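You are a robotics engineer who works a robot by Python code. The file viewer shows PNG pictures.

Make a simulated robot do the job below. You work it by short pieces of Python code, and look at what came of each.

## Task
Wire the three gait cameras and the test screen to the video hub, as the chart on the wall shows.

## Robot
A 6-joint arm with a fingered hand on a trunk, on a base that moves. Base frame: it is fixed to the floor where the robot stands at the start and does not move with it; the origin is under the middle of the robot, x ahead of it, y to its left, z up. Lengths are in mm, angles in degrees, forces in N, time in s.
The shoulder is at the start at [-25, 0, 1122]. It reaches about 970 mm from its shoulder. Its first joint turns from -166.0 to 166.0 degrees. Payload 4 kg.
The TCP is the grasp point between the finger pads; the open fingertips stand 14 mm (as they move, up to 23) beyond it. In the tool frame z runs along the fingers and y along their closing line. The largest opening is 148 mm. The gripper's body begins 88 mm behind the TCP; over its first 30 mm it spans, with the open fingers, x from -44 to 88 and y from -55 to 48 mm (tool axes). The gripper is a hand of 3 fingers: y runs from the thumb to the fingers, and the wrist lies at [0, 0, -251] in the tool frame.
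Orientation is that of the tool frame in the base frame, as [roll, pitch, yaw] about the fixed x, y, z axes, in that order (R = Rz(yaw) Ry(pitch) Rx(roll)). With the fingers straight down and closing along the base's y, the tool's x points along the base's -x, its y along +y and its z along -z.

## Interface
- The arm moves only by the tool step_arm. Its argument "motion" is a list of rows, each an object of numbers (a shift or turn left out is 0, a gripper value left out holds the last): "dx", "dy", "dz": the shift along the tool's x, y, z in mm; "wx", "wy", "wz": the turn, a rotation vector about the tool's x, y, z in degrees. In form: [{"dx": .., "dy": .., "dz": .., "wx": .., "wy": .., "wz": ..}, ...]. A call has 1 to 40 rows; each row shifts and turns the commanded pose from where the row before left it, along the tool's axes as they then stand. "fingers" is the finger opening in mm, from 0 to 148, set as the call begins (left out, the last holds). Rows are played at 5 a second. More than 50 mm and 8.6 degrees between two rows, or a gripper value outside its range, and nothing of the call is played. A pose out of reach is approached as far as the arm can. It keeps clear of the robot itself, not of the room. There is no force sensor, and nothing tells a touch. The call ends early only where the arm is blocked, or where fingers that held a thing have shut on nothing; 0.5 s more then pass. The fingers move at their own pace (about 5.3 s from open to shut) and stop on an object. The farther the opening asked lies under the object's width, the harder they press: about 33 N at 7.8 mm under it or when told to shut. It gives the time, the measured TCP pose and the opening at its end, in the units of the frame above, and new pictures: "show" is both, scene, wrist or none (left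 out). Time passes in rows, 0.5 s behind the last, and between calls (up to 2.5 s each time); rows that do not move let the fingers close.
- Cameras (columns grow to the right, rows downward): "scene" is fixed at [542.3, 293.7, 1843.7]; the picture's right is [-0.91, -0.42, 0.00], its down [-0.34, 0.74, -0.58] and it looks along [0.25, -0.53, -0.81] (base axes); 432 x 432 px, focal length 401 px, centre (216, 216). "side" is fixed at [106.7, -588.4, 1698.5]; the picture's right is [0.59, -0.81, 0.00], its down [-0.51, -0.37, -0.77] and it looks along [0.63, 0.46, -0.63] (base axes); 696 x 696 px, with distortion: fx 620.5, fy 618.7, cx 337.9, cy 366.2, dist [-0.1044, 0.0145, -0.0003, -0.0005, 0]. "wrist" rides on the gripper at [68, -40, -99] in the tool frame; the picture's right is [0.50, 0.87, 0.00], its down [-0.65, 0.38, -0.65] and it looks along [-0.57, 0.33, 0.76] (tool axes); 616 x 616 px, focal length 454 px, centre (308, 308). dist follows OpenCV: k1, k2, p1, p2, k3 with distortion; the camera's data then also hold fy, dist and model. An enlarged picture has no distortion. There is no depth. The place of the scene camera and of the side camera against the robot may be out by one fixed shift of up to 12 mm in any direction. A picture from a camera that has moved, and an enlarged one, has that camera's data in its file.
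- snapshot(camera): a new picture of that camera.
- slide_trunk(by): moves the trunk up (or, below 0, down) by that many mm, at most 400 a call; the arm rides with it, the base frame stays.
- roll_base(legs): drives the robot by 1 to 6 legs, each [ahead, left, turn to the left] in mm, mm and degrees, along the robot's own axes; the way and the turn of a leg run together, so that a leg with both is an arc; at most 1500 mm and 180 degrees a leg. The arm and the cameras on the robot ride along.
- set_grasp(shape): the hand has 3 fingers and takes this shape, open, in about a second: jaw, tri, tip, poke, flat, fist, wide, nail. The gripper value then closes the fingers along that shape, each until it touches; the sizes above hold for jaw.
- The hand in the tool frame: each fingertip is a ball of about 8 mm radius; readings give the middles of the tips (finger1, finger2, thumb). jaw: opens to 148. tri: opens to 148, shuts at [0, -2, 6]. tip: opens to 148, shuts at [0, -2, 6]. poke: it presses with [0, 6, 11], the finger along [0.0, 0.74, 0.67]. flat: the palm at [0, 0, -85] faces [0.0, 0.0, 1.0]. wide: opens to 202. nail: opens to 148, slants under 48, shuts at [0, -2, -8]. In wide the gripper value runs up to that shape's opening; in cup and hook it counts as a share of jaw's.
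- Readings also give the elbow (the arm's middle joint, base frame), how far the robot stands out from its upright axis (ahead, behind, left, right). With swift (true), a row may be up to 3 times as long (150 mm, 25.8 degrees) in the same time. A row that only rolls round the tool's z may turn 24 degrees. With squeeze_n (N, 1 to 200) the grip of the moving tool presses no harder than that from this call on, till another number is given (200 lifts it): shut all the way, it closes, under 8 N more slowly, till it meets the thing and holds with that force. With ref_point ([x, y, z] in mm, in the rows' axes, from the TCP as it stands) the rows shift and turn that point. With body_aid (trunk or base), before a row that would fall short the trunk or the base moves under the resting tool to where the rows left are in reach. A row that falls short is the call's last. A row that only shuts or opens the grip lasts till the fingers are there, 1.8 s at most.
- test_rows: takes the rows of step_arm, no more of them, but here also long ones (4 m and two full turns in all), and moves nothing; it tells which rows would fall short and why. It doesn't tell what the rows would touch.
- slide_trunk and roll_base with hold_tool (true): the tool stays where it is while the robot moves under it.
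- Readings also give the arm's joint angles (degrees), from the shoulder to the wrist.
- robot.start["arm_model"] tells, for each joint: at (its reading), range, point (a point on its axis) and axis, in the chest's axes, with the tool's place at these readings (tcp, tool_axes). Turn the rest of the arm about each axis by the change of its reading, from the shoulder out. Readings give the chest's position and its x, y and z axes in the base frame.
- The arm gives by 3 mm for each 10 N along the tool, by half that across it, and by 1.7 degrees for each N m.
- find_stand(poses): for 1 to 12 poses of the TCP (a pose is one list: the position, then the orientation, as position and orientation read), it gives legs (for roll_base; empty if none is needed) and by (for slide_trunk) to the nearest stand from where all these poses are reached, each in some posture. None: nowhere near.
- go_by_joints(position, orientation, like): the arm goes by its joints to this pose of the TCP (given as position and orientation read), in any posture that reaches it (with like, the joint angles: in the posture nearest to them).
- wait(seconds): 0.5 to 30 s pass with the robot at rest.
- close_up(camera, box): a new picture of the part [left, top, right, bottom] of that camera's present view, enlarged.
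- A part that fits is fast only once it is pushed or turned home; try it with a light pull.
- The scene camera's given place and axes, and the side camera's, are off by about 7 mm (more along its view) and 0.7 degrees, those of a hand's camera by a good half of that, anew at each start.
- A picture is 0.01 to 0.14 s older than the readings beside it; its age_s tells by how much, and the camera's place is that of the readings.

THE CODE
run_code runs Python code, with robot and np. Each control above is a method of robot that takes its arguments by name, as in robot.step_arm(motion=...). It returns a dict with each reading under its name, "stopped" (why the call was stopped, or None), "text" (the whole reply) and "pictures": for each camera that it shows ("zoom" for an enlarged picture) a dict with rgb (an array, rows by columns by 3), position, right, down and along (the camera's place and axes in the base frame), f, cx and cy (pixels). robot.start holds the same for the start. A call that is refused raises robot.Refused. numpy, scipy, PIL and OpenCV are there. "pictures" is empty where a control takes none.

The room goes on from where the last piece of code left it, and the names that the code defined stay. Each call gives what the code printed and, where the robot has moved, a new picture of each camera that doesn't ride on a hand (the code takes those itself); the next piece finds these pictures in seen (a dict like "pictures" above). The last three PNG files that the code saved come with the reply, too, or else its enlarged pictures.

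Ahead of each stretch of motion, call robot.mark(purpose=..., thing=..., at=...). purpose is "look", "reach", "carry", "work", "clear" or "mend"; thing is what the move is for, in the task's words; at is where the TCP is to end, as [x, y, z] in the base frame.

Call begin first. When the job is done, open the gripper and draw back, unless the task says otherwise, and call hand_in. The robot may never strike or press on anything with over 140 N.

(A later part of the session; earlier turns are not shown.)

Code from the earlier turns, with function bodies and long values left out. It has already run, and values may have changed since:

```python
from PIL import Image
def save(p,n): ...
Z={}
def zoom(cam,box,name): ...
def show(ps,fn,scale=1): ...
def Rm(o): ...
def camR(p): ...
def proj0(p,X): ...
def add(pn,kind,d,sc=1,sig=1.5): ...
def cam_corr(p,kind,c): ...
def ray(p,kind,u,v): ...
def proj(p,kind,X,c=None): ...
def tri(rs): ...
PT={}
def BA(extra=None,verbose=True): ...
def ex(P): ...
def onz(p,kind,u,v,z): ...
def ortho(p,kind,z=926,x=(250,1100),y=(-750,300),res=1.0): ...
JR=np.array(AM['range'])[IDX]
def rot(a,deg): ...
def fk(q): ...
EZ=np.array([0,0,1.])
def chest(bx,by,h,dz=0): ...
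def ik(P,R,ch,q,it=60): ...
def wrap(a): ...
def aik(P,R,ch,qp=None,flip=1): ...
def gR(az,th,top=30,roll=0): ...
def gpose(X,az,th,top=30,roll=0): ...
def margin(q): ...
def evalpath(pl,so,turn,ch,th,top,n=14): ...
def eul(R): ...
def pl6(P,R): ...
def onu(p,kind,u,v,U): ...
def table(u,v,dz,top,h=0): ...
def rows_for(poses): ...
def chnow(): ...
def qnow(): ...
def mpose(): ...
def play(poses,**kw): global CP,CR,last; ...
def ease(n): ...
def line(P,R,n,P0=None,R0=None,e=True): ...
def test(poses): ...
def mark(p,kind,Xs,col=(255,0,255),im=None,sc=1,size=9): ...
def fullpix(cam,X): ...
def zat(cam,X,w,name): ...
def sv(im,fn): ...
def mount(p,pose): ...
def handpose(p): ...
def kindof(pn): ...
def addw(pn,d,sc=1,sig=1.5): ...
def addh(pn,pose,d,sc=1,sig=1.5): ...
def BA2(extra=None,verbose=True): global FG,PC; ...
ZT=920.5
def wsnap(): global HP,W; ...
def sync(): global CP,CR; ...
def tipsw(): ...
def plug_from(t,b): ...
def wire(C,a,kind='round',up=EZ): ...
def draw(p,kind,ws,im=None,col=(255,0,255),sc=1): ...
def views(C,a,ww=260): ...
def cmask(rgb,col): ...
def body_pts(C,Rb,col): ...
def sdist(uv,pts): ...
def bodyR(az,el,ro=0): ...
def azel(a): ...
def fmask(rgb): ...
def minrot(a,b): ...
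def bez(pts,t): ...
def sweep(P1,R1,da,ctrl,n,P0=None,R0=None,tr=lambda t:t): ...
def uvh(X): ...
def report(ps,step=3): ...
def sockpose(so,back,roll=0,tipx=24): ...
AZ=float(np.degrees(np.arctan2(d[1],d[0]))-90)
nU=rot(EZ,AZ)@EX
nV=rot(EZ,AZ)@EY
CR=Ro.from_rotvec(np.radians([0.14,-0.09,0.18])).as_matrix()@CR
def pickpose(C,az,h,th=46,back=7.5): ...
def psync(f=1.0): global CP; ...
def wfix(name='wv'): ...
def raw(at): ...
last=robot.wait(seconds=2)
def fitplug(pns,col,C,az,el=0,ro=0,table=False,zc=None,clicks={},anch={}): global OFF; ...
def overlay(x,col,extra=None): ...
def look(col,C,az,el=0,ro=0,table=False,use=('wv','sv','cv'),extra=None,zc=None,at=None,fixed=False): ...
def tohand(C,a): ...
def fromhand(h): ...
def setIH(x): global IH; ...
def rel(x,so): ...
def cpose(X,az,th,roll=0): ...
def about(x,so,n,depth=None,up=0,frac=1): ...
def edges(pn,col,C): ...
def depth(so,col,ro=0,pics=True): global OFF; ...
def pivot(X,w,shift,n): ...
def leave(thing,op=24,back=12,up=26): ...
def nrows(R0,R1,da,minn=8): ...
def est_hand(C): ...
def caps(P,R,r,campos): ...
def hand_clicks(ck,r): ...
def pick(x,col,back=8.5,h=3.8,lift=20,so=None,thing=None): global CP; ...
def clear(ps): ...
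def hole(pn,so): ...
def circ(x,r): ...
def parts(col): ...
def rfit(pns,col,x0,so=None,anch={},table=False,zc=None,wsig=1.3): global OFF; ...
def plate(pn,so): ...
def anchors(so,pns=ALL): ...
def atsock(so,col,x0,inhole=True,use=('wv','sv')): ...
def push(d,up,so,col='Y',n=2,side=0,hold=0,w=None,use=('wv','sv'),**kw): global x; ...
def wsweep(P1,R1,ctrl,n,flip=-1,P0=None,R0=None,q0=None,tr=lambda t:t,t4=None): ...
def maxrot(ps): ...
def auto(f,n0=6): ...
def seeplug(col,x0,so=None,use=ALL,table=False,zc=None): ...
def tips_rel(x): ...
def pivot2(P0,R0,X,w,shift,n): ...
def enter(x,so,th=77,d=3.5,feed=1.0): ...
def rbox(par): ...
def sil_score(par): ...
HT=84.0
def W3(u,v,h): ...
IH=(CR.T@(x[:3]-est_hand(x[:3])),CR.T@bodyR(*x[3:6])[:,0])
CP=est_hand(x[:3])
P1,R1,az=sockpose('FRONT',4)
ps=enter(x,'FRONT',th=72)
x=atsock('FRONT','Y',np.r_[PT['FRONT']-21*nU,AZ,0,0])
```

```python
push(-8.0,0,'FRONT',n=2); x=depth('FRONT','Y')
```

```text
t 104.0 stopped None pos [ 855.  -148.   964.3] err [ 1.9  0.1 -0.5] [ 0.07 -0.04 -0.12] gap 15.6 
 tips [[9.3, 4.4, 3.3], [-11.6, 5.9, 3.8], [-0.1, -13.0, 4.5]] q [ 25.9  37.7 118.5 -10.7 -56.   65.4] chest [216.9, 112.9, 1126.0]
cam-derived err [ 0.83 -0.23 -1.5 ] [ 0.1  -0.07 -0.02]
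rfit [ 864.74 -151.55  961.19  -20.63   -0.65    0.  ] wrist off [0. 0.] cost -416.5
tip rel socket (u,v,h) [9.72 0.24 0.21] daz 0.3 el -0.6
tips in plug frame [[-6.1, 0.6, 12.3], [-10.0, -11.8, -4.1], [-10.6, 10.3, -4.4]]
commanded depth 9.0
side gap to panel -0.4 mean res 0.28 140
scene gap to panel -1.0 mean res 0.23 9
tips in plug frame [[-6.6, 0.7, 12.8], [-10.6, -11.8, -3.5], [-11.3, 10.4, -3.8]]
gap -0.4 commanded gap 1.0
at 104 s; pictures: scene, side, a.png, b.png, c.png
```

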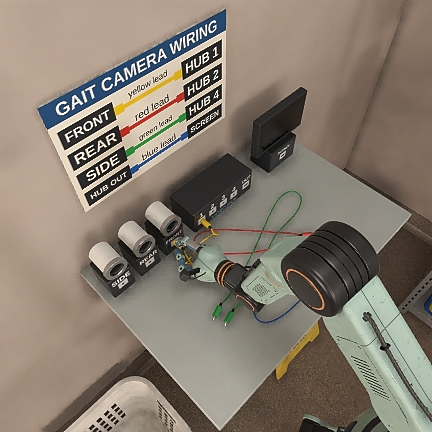

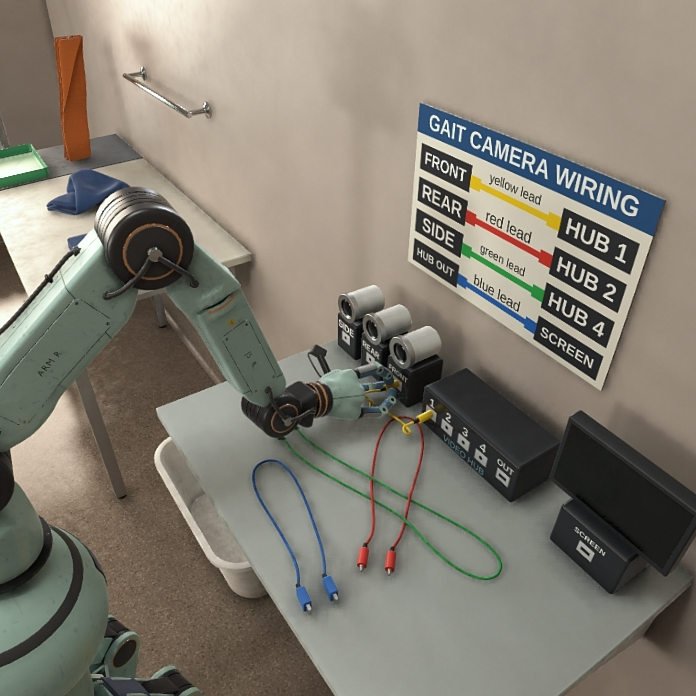

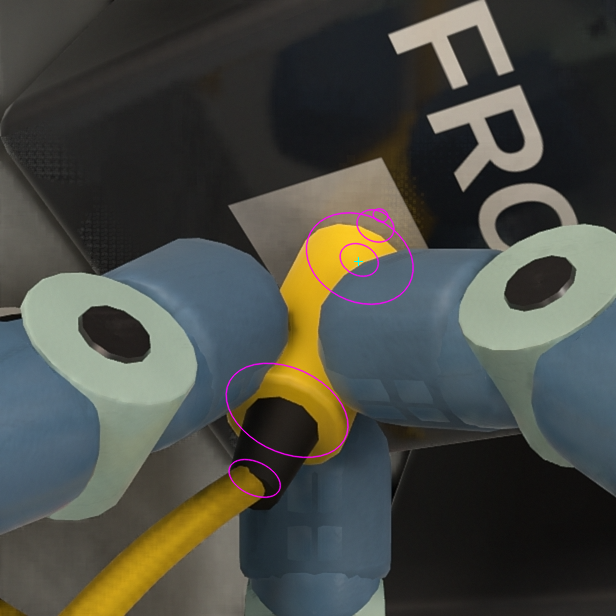

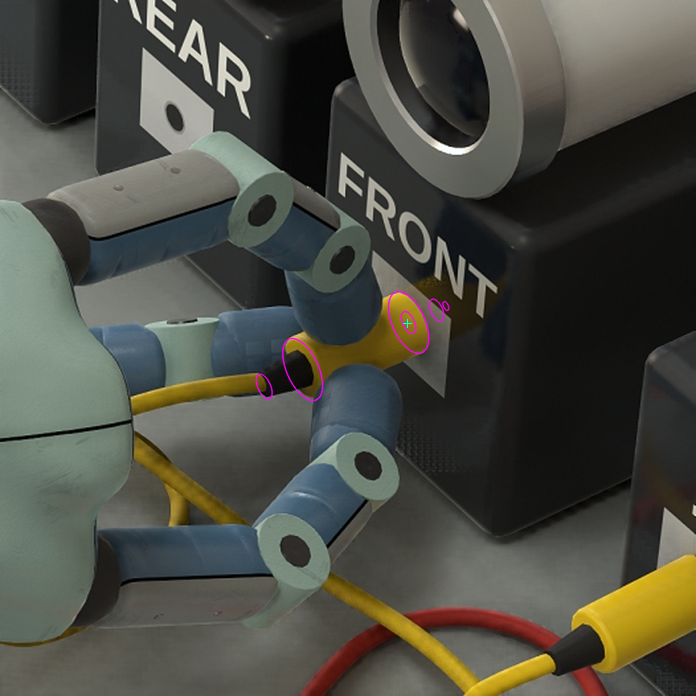

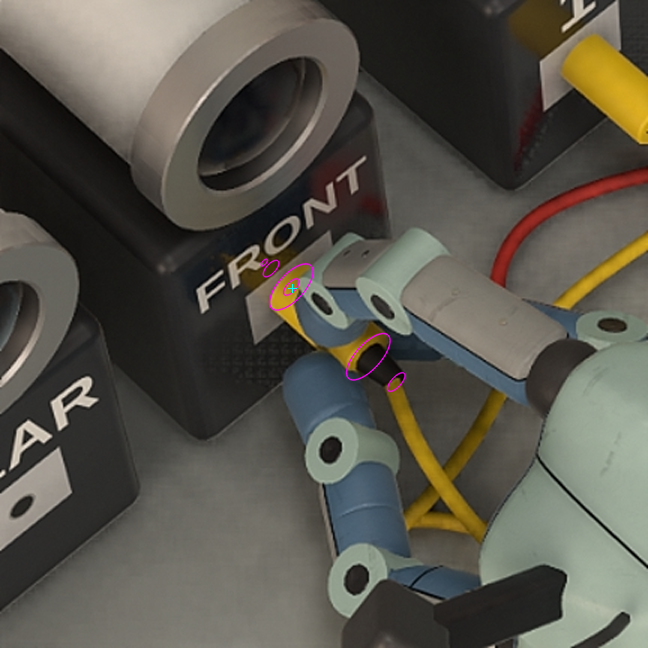

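```python
G={}
for n,C in (('G1',[711,-40.4,ZT+7]),('G2',[671,-37.2,ZT+7])):
    raw(np.array(C)); G[n]=rfit(('sv','cv'),'G',np.r_[C,85,0,0],table=True); print(uvh(G[n][:3]))
    for fl in (1,-1): print(n,fl,aik(*pickpose(G[n][:3],G[n][3],24),chnow(),flip=fl).round(0))
print(JR)
for so in ('H4','SIDE','H2','REAR'):
    for th in (46,72):
        print(so,th,[aik(*gpose(PT[so]-30*nU,AZ,th),chnow(),flip=fl).round(0) for fl in (1,-1)])
zat('side',[665,-275,ZT+3],130,'t1'); zat('side',[690,-40,ZT+3],100,'t2'); zat('side',[800,-200,ZT+3],130,'t3')
save(Z['t1'],'a.png'); save(Z['t2'],'b.png'); save(Z['t3'],'c.png')
```

```text
rfit [703.61 -38.56 927.52  88.08  -0.25   0.  ] wrist off [0. 0.] cost -94.5
[671.12236496 214.81788334   7.01714063]
G1 1 [ 37.  40.  90.  41.  80. -87.]
G1 -1 [  37.   40.   90. -139.  -80.   93.]
rfit [671.45 -36.97 927.51  84.78  -0.4    0.  ] wrist off [0. 0.] cost -132.6
[640.51487458 204.83773718   7.01426189]
G2 1 [ 40.  36.  98.  42.  76. -90.]
G2 -1 [  40.   36.   98. -138.  -76.   90.]
[[-164.  164.]
 [ -84.  118.]
 [   2.  147.]
 [-164.  164.]
 [-115.  115.]
 [-172.  172.]]
H4 46 [array([ 49.,  37.,  96.,  94.,  24., -50.]), array([ 49.,  37.,  96., -86., -24., 130.])]
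H4 72 [array([ 51.,  43., 107., 141.,  55., -99.]), array([ 51.,  43., 107., -39., -55.,  81.])]
SIDE 46 [array([   4.,   30.,  105., -122.,   14., -166.]), array([  4.,  30., 105.,  58., -14.,  14.])]
SIDE 72 [array([   2.,   37.,  116., -158.,   54., -127.]), array([  2.,  37., 116.,  22., -54.,  53.])]
H2 46 [array([ 41.,  32., 104., 111.,  19., -62.]), array([ 41.,  32., 104., -69., -19., 118.])]
H2 72 [array([  42.,   39.,  115.,  154.,   56., -106.]), array([ 42.,  39., 115., -26., -56.,  74.])]
REAR 46 [array([  14.,   28.,  109., -160.,   11., -133.]), array([ 14.,  28., 109.,  20., -11.,  47.])]
REAR 72 [array([  13.,   36.,  120., -171.,   55., -121.]), array([ 13.,  36., 120.,   9., -55.,  59.])]
at 104 s; pictures: a.png, b.png, c.png
```

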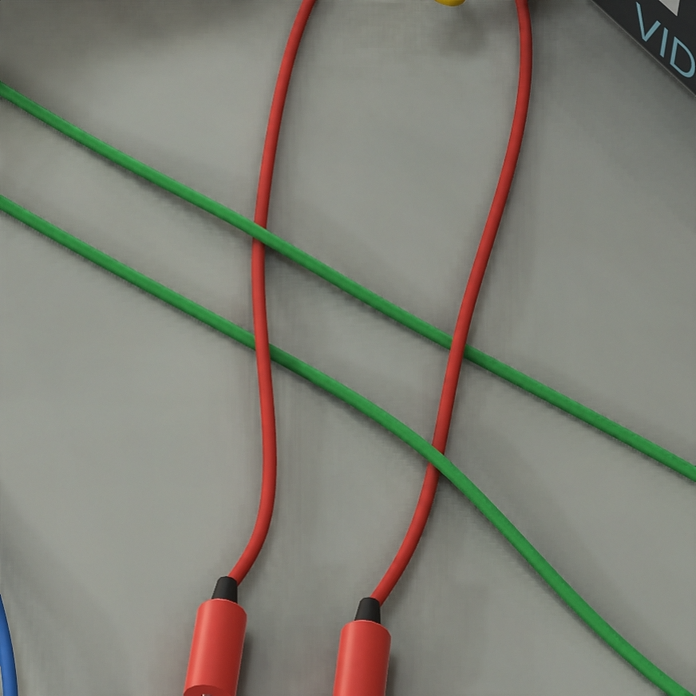

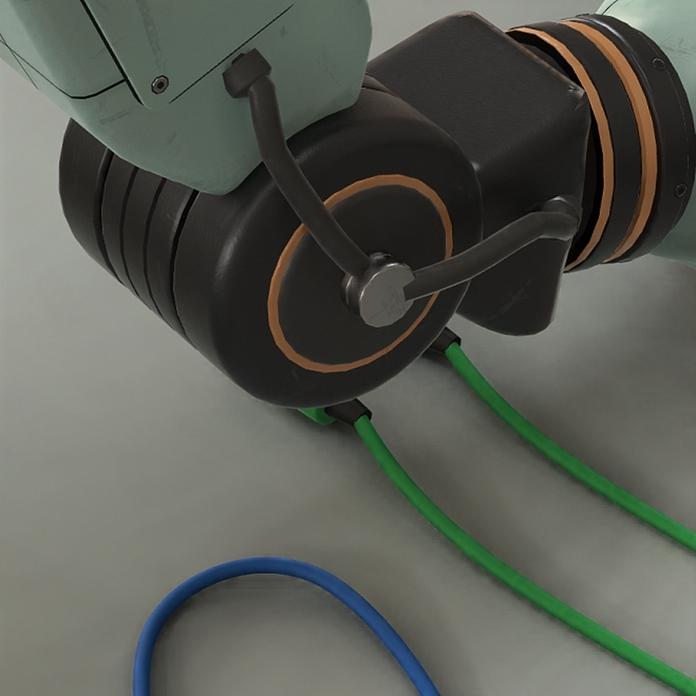

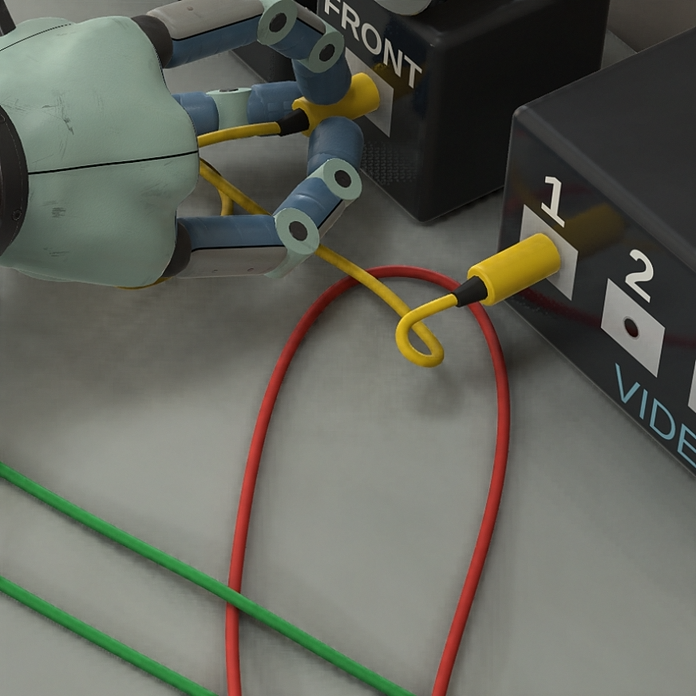

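```python
leave('yellow lead plug')
C=np.array([711,-40.4,ZT+7]); raw(C); xg=rfit(('sv','cv'),'G',np.r_[C,85,0,0],table=True); overlay(xg,'G')
```

```text
t 106.1 stopped None pos [ 841.5 -144.   989.5] err [-0.4 -0.2 -1.3] [ 0.11  0.01 -0.13] gap 24.4 
 tips [[17.7, 10.3, 5.9], [-16.9, 9.6, 5.5], [-0.5, -20.0, 5.9]] q [ 26.3  33.  121.9 -11.3 -54.6  65.9] chest [216.7, 113.2, 1126.0]
rfit [703.7  -38.83 927.33  88.47   0.07   0.  ] wrist off [0. 0.] cost -551.4
tips in plug frame [[-104.0, -152.5, 81.3], [-118.2, -138.5, 53.0], [-85.6, -147.7, 51.5]]
at 106 s; pictures: scene, side, a.png, b.png, c.png
```

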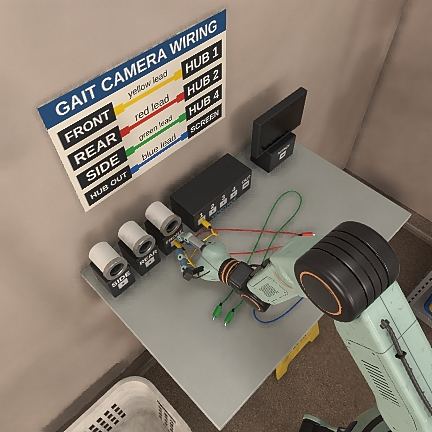

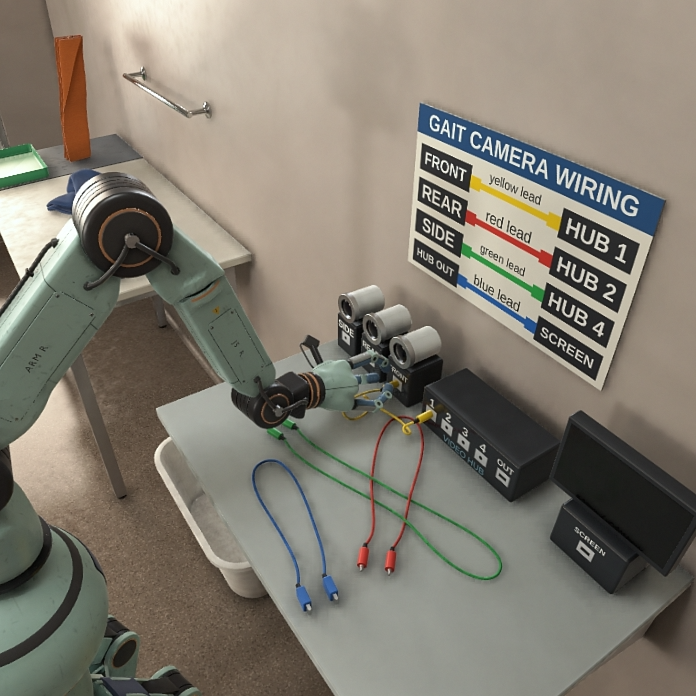

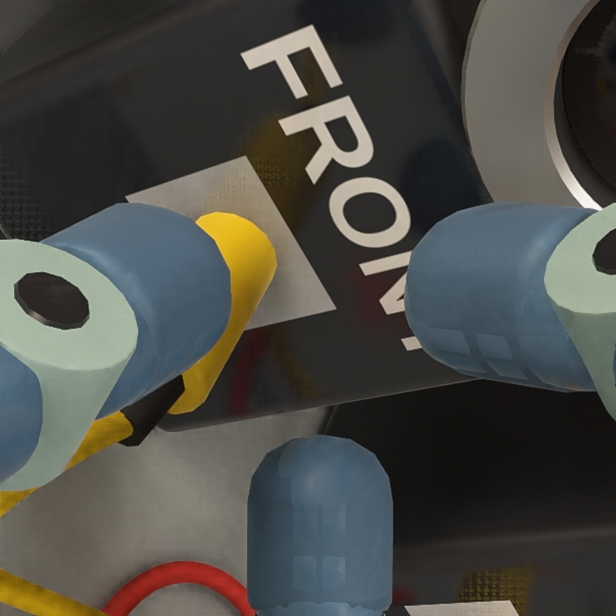

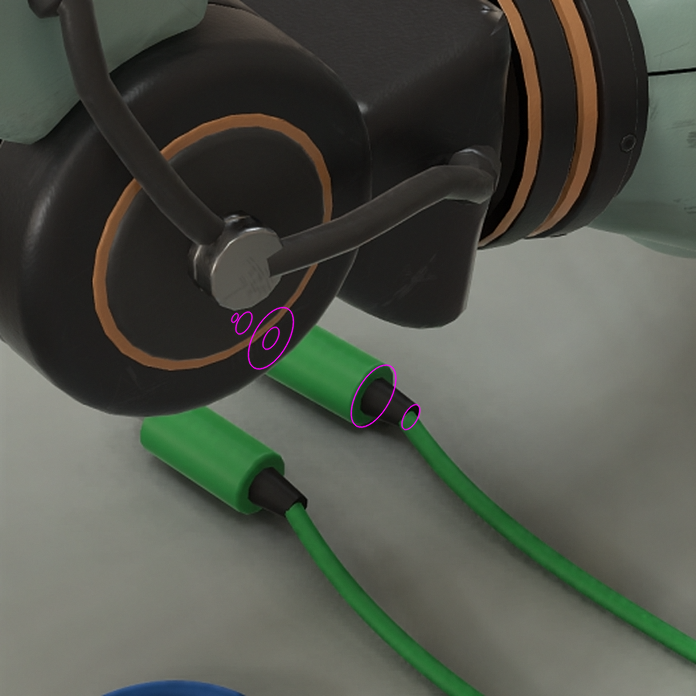

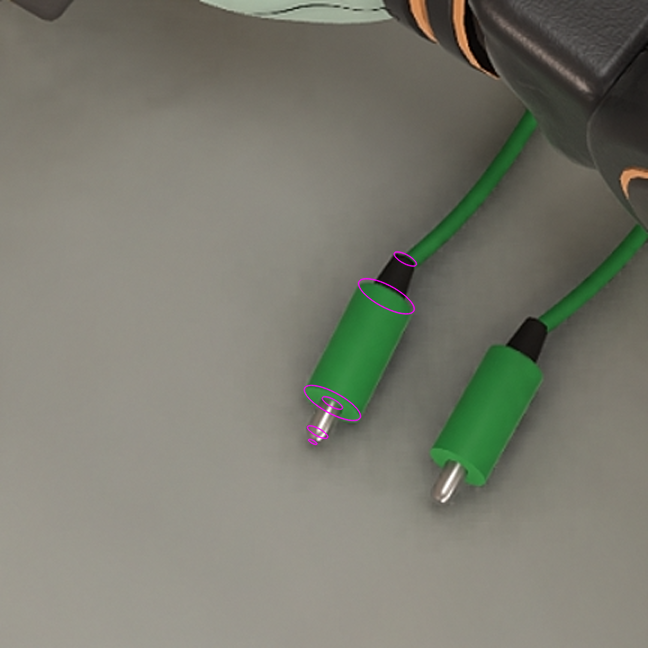

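```python
def hover(x,col,thing,da,ctrl,op=20,go=True,n0=8):
    P1,R1=pickpose(x[:3],x[3],24)
    ps=auto(lambda n: sweep(P1,R1,da,ctrl(P1),n),n0); report(ps); c=clear(ps)
    if not(test(ps) and c>5 and go): return None
    robot.mark(purpose='reach',thing=thing,at=[float(v) for v in pickpose(x[:3],x[3],5)[0]])
    play(ps,fingers=op); wsnap()
    return seeplug(col,x,table=True)
x=hover(xg,'G','green lead plug',109,lambda P1:[CP-50*nU+[0,0,45],P1+[0,0,70]])
tips_rel(x)
```

```text
0 tcp [832. 166.  75.] wrist [597. 136. 156.] [ 29.  32. 122. -19. -54.  69.] 
3 tcp [804. 170.  90.] wrist [592.  78. 187.] [ 37.  28. 122. -50. -53.  82.] 
6 tcp [760. 180.  97.] wrist [603.  24. 216.] [ 44.  28. 116. -84. -59.  95.] 
9 tcp [715. 194.  89.] wrist [637.   1. 229.] [  45.   30.  107. -109.  -68.   99.] 
12 tcp [684. 205.  67.] wrist [682.  10. 226.] [  42.   34.   99. -126.  -75.   97.] 
15 tcp [674. 209.  41.] wrist [723.  32. 213.] [  38.   39.   92. -137.  -79.   94.] 
16 tcp [673. 209.  34.] wrist [733.  39. 209.] [  37.   40.   90. -139.  -80.   93.] 
max joint step 11.9 max row 16.5 8.0
clearance (31, 0, (31, 17, -10)) body (82, 0, (0, 0, -105))
every row is in reach
fingertips at the last pose, as now bent (base frame): [[706.0, -26.0, 964.0], [722.0, -47.0, 942.0], [688.0, -46.0, 942.0]]
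t 110.0 stopped None pos [703.5 -44.6 954.6] err [-0.   0.1 -0.2] [-0.01 -0.04 -0.41] gap 20.4 
 tips [[15.2, 8.5, 4.6], [-15.7, 9.2, 4.6], [0.1, -18.3, 5.9]] q [  37.    40.3   89.6 -139.   -79.6   92.9] chest [216.7, 113.2, 1126.0]
cam-derived err [ 1.    0.03 -0.67] [-0.1  -0.02 -0.36]
rfit [703.64 -38.82 927.39  87.98  -0.18   0.  ] wrist off [-0.7  1.4] cost -358.3
tips in plug frame [[9.4, 0.3, 36.8], [-8.8, -16.0, 17.7], [-8.2, 15.8, 16.8]]
tips (visual hand pose) [[10.7, 0.2, 36.8], [-7.5, -16.1, 17.8], [-6.8, 15.7, 16.8]]
at 110 s; pictures: scene, side, a.png, b.png, c.png
```

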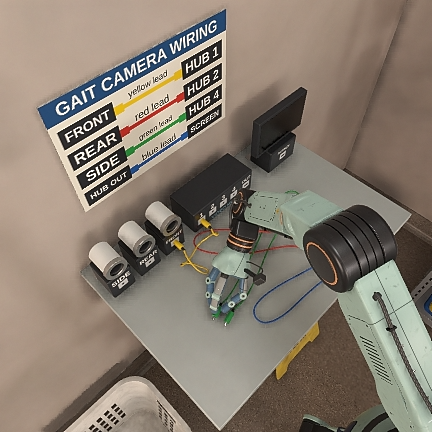

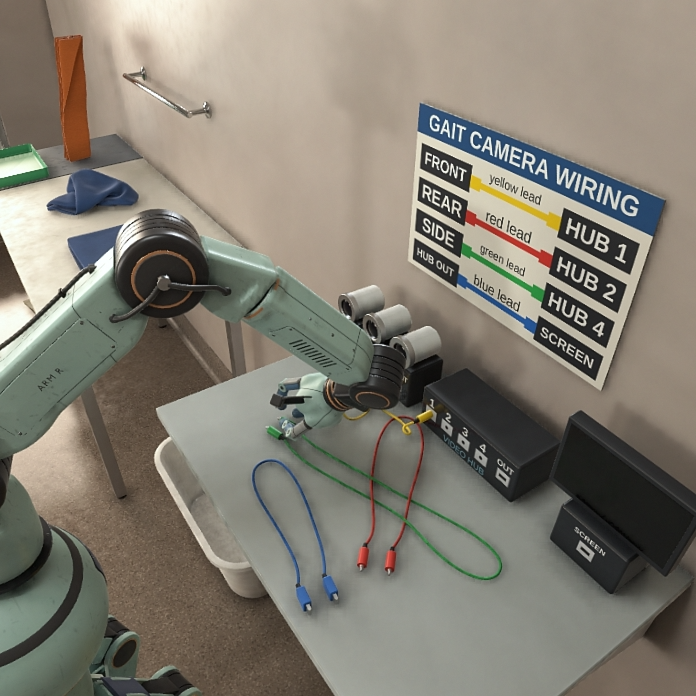

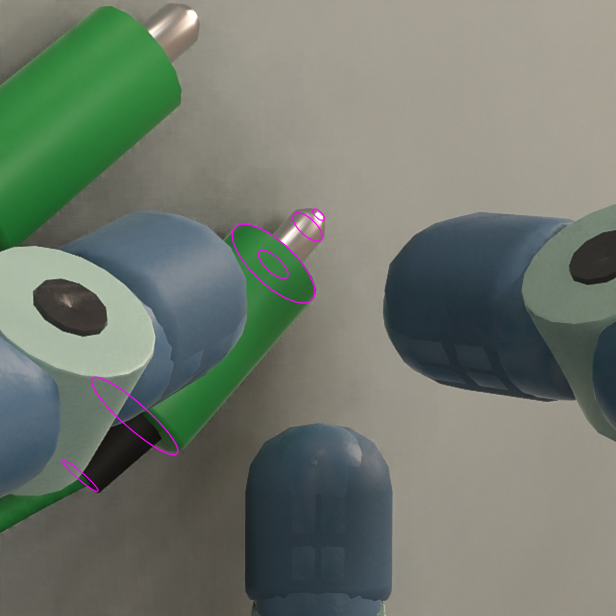

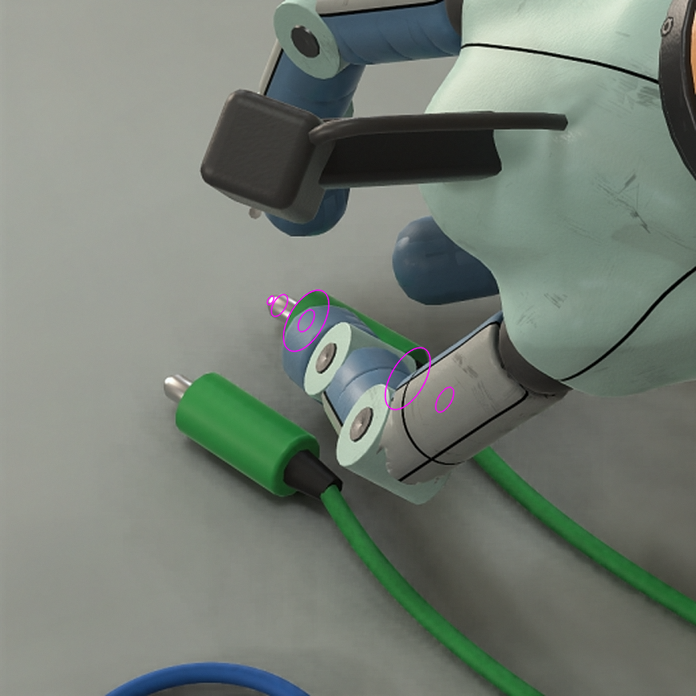

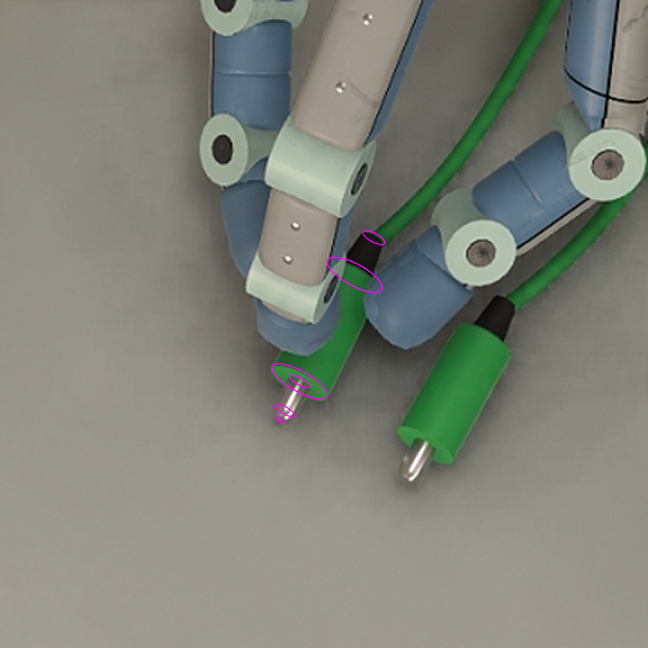

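```python
x=pick(x,'G',back=8.0,so='H4',thing='green lead plug'); a1=np.array(Image.open('a.png'))
x=seeplug('G',x); tips_rel(x); setIH(x); sv(a1,'c.png')
```

```text
t 111.3 stopped None pos [703.4 -45.2 937.3] err [-0.   0.   2.7] [ 0.11 -0.04 -0.09] gap 20.9 
 tips [[15.2, 8.5, 4.6], [-14.1, 10.0, 5.2], [0.1, -13.7, 3.9]] q [  37.    42.2   89.3 -138.8  -78.4   91.9] chest [214.0, 113.6, 1125.8]
t 112.2 stopped None pos [703.2 -46.6 935.6] err [-0.2 -1.4  1.7] [0.1  0.15 0.24] gap 19.1 
 tips [[9.2, 5.2, 3.1], [-11.9, 10.7, 5.0], [-0.1, -12.5, 2.2]] q [  37.    42.4   89.2 -138.9  -78.5   91.9] chest [213.8, 113.7, 1125.7]
t 113.2 stopped None pos [704.1 -45.4 951.8] err [ 0.7 -0.2 -2.1] [-0.14 -0.04  0.34] gap 17.6 
 tips [[10.1, 6.4, 3.6], [-13.6, 7.9, 6.2], [0.0, -14.9, 5.6]] q [  37.    40.6   89.5 -139.   -79.5   92.8] chest [215.4, 113.5, 1125.3]
cam-derived err [ 1.42 -0.64 -1.3 ] [-0.14 -0.1   0.05]
fit [704.13 -38.42 941.05  92.77   3.48   0.  ] sd [ 0.3  0.2  0.4  1.4  2.2 15. ] off [ 0.   1.9 -0.  -0.   0.1  0.1] [('wrist', 31, 38), ('side', 34, 38), ('scene', 51, 59)]
tips in plug frame [[5.2, -0.4, 18.6], [-8.7, -12.5, 3.4], [-6.6, 14.0, 4.0]]
IH [-4.1 -1.8 13.8] [0.678 0.295 0.673]
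rfit [703.8  -38.51 941.52  91.21  -0.5    0.  ] wrist off [0.  2.1] cost -622.6
tips in plug frame [[4.0, -0.6, 18.5], [-8.5, -13.0, 2.4], [-7.2, 13.5, 3.1]]
tips (visual hand pose) [[4.7, -0.4, 17.2], [-7.7, -12.8, 1.1], [-6.4, 13.7, 1.8]]
IH [-3.7 -2.  13.4] [0.623 0.295 0.724]
at 113 s; pictures: scene, side, a.png, b.png, c.png
```

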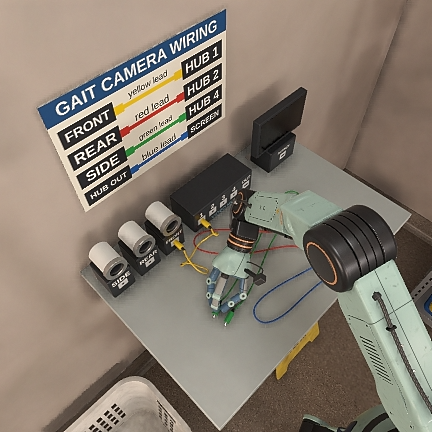

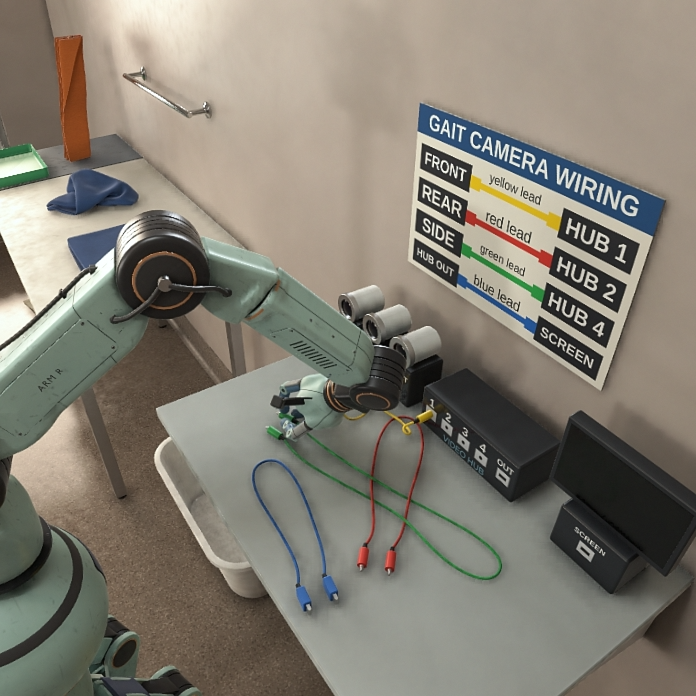

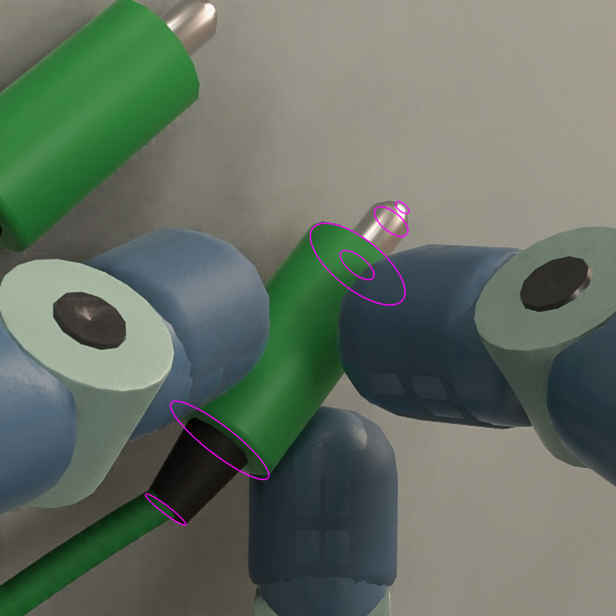

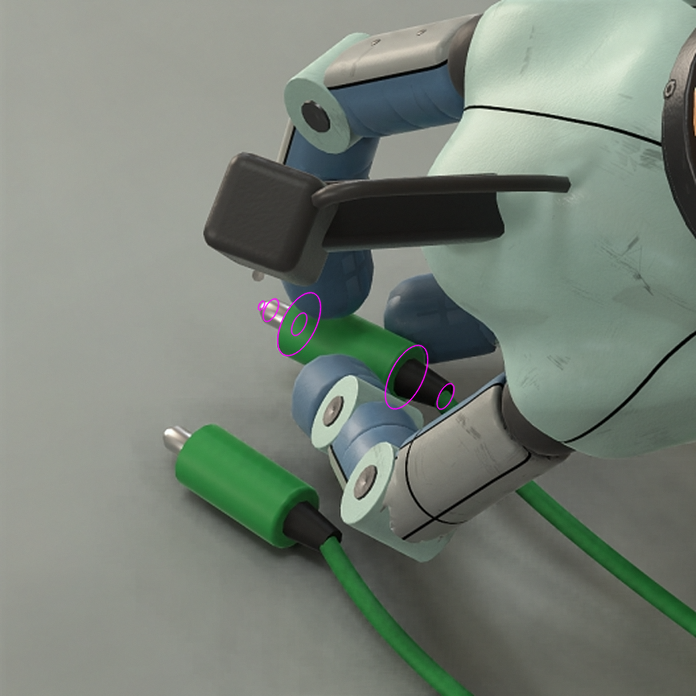

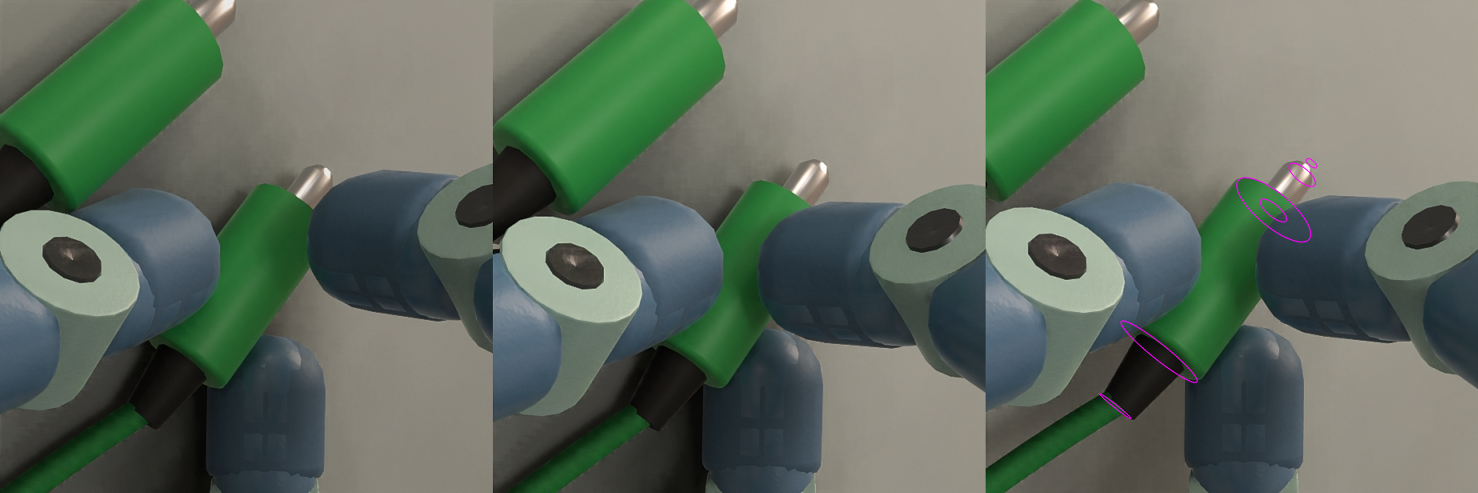

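```python
def edgepose(v,dh,u=877.5):
    a=CR@IH[1]; az,el=azel(a); R=rot(EZ,AZ-az)@CR; R=minrot(R@IH[1],nU)@R
    return W3(u,v,HT+7+dh)-R@IH[0],R,az
print(W3(0,0,0),HT)
vH4=PT['H4']@nV
P1,R1,az=edgepose(vH4,7)
ps=auto(lambda n: sweep(P1,R1,AZ-az,[W3(715,190,125),W3(765,-50,150)],n),20); report(ps); clear(ps)
for P,R in ps[-8:]: print(uvh(P+R@IH[0]).round(0),end=' ')
if test(ps):
    play(ps); wsnap(); C,a=fromhand(IH); x=seeplug('G',np.r_[C,azel(a),0]); print(uvh(x[:3])); tips_rel(x)
```

```text
[  0.    0.  920.5] 84.0
0 tcp [677. 206.  41.] wrist [726.  32. 215.] [  38.   39.   91. -137.  -79.   94.] 
3 tcp [693. 186.  71.] wrist [699.   6. 245.] [  42.   35.   94. -131.  -76.  101.] 
6 tcp [717. 139. 100.] wrist [665. -35. 274.] [  47.   30.   97. -125.  -71.  109.] 
9 tcp [748.  72. 121.] wrist [638. -73. 295.] [  53.   29.   98. -118.  -63.  118.] 
12 tcp [786.   5. 128.] wrist [632. -91. 302.] [  55.   29.   96. -111.  -52.  129.] 
15 tcp [826. -39. 124.] wrist [650. -82. 297.] [  53.   30.   94. -106.  -38.  139.] 
18 tcp [862. -55. 114.] wrist [680. -55. 286.] [  49.   32.   92. -104.  -25.  150.] 
19 tcp [871. -56. 110.] wrist [689. -46. 283.] [  48.   33.   91. -105.  -21.  153.] 
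max joint step 4.8 max row 26.7 7.0
clearance (19, 19, (0, -36, -10)) body (66, 19, (0, 0, -105))
[792.   9. 116.] [805. -10. 116.] [819. -25. 114.] [833. -37. 112.] [846. -46. 108.] [858. -52. 105.] [869. -55. 101.] [878. -56.  98.] every row is in reach
fingertips at the last pose, as now bent (base frame): [[804.0, -368.0, 1036.0], [788.0, -375.0, 1021.0], [798.0, -351.0, 1021.0]]
t 117.7 stopped None pos [ 793.4 -362.3 1030.9] err [-0.1  0.4  0.1] [-0.26 -0.35  0.17] gap 13.5 
 tips [[8.9, 4.6, 4.1], [-11.0, 8.7, 5.1], [-0.3, -15.0, 5.3]] q [  47.5   32.9   91.1 -102.6  -21.1  151.4] chest [215.4, 113.4, 1125.3]
cam-derived err [-0.74 -1.01  1.57] [-0.35 -0.31 -0.14]
rfit [ 797.85 -366.13 1019.05  -21.51   -0.11    0.  ] wrist off [ 2.8 -0.1] cost -415.9
tips in plug frame [[4.6, 1.6, 16.2], [-5.7, -11.4, 4.5], [-6.2, 14.5, 2.5]]
[875.9484935  -57.63250453  98.55474797]
tips (visual hand pose) [[2.7, 1.7, 15.8], [-7.6, -11.3, 4.1], [-8.1, 14.6, 2.1]]
at 118 s; pictures: scene, side, a.png, b.png, c.png
```

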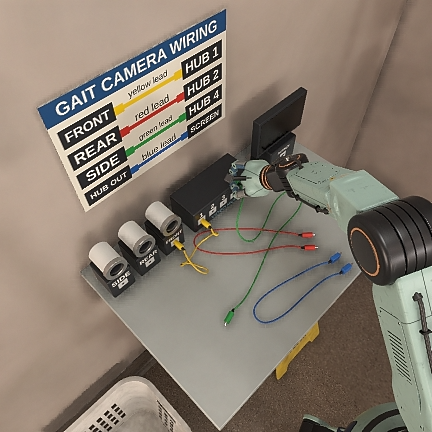

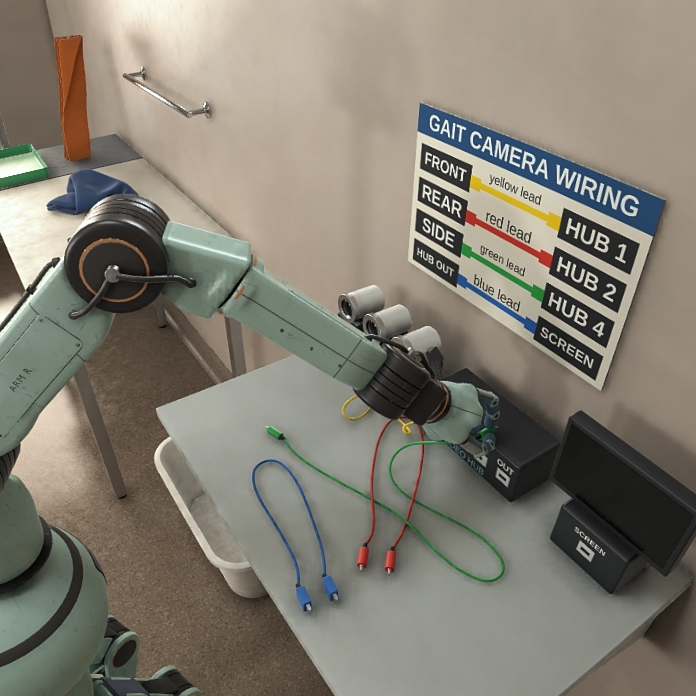

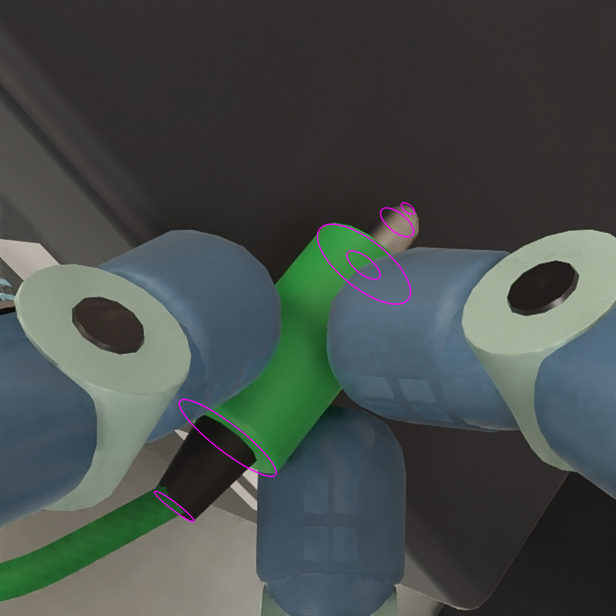

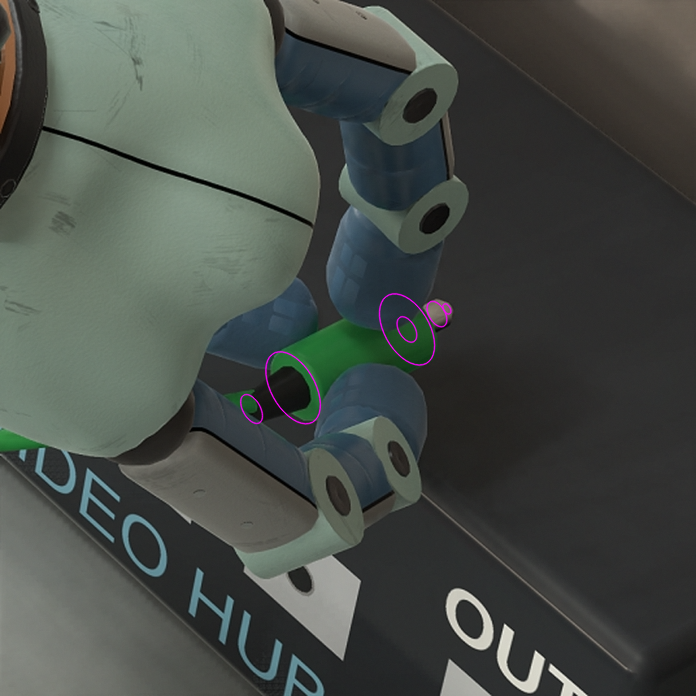

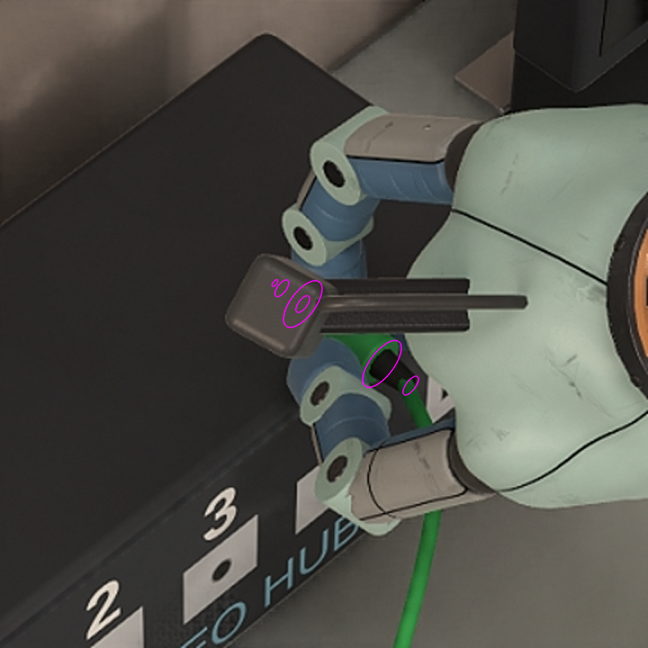

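```python
def lay(x,col,u=877.3,press=2.0,th=53,xt=4.2):
    c=uvh(x[:3]); setIH(x); T=np.array(last['fingertips']); vt=(CP+CR@T[1:].mean(0))@nV
    P1=CP+(u-c[0])*nU+[0,0,HT+7-press-c[2]]
    play(line(P1,CR,3)); w1=wfix('w1')
    R2=rot(nV,-(th-(90+azel(CR[:,2])[1])))@CR; P2=W3(u+xt,vt,HT+6.5+12.3)-R2@np.array([13.4,7.75,4.5]); P2+=nV*((CP-P2)@nV)
    print('sink',uvh(P2)-uvh(CP))
    robot.mark(purpose='reach',thing={'G':'green','R':'red','B':'blue'}[col]+' lead plug (deeper grip)',at=[float(v) for v in P2])
    ps=line(P2,R2,10,e=False); play([ps[6],ps[9]],fingers=23); wsnap()
    x=seeplug(col,np.r_[W3(u,c[1],HT+7),AZ,0,0]); print(uvh(x[:3])); tips_rel(x)
    show([w1,np.array(Image.open('a.png'))],'a.png'); return x
x=lay(x,'G')
```

```text
IH [-4.9 -1.2 12. ] [0.617 0.304 0.726]
t 118.6 stopped None pos [ 794.8 -362.8 1022.2] err [0.  0.4 1. ] [ 0.06 -0.05 -0.02] gap 13.5 
 tips [[8.9, 4.6, 4.1], [-11.0, 8.7, 5.1], [-0.3, -15.0, 5.3]] q [  47.4   34.1   90.6 -101.9  -21.1  150.8] chest [215.3, 113.6, 1125.3]
sink [-3.42501304  0.         -7.60169078]
t 119.4 stopped None pos [ 792.  -362.2 1014.5] err [ 0.4 -0.3  0.9] [ 0.07 -0.06  0.2 ] gap 22.7 
 tips [[14.0, 7.7, 4.8], [-16.1, 11.6, 5.6], [0.2, -17.8, 5.4]] q [ 48.1  34.3  96.3 -71.7 -24.  120.3] chest [215.3, 113.5, 1125.2]
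cam-derived err [-0.47  0.36  0.12] [-0.08 -0.04  0.07]
rfit [ 800.3  -366.98 1011.29  -22.42   -0.4     0.  ] wrist off [-0.3 -0.5] cost -677.4
tips in plug frame [[3.4, 1.2, 12.3], [-10.9, -16.7, -7.7], [-10.4, 16.9, -7.8]]
[878.5506169  -57.55345914  90.78561059]
tips (visual hand pose) [[2.6, 0.7, 12.4], [-11.7, -17.2, -7.5], [-11.2, 16.5, -7.6]]
at 120 s; pictures: scene, side, b.png, c.png, a.png
```

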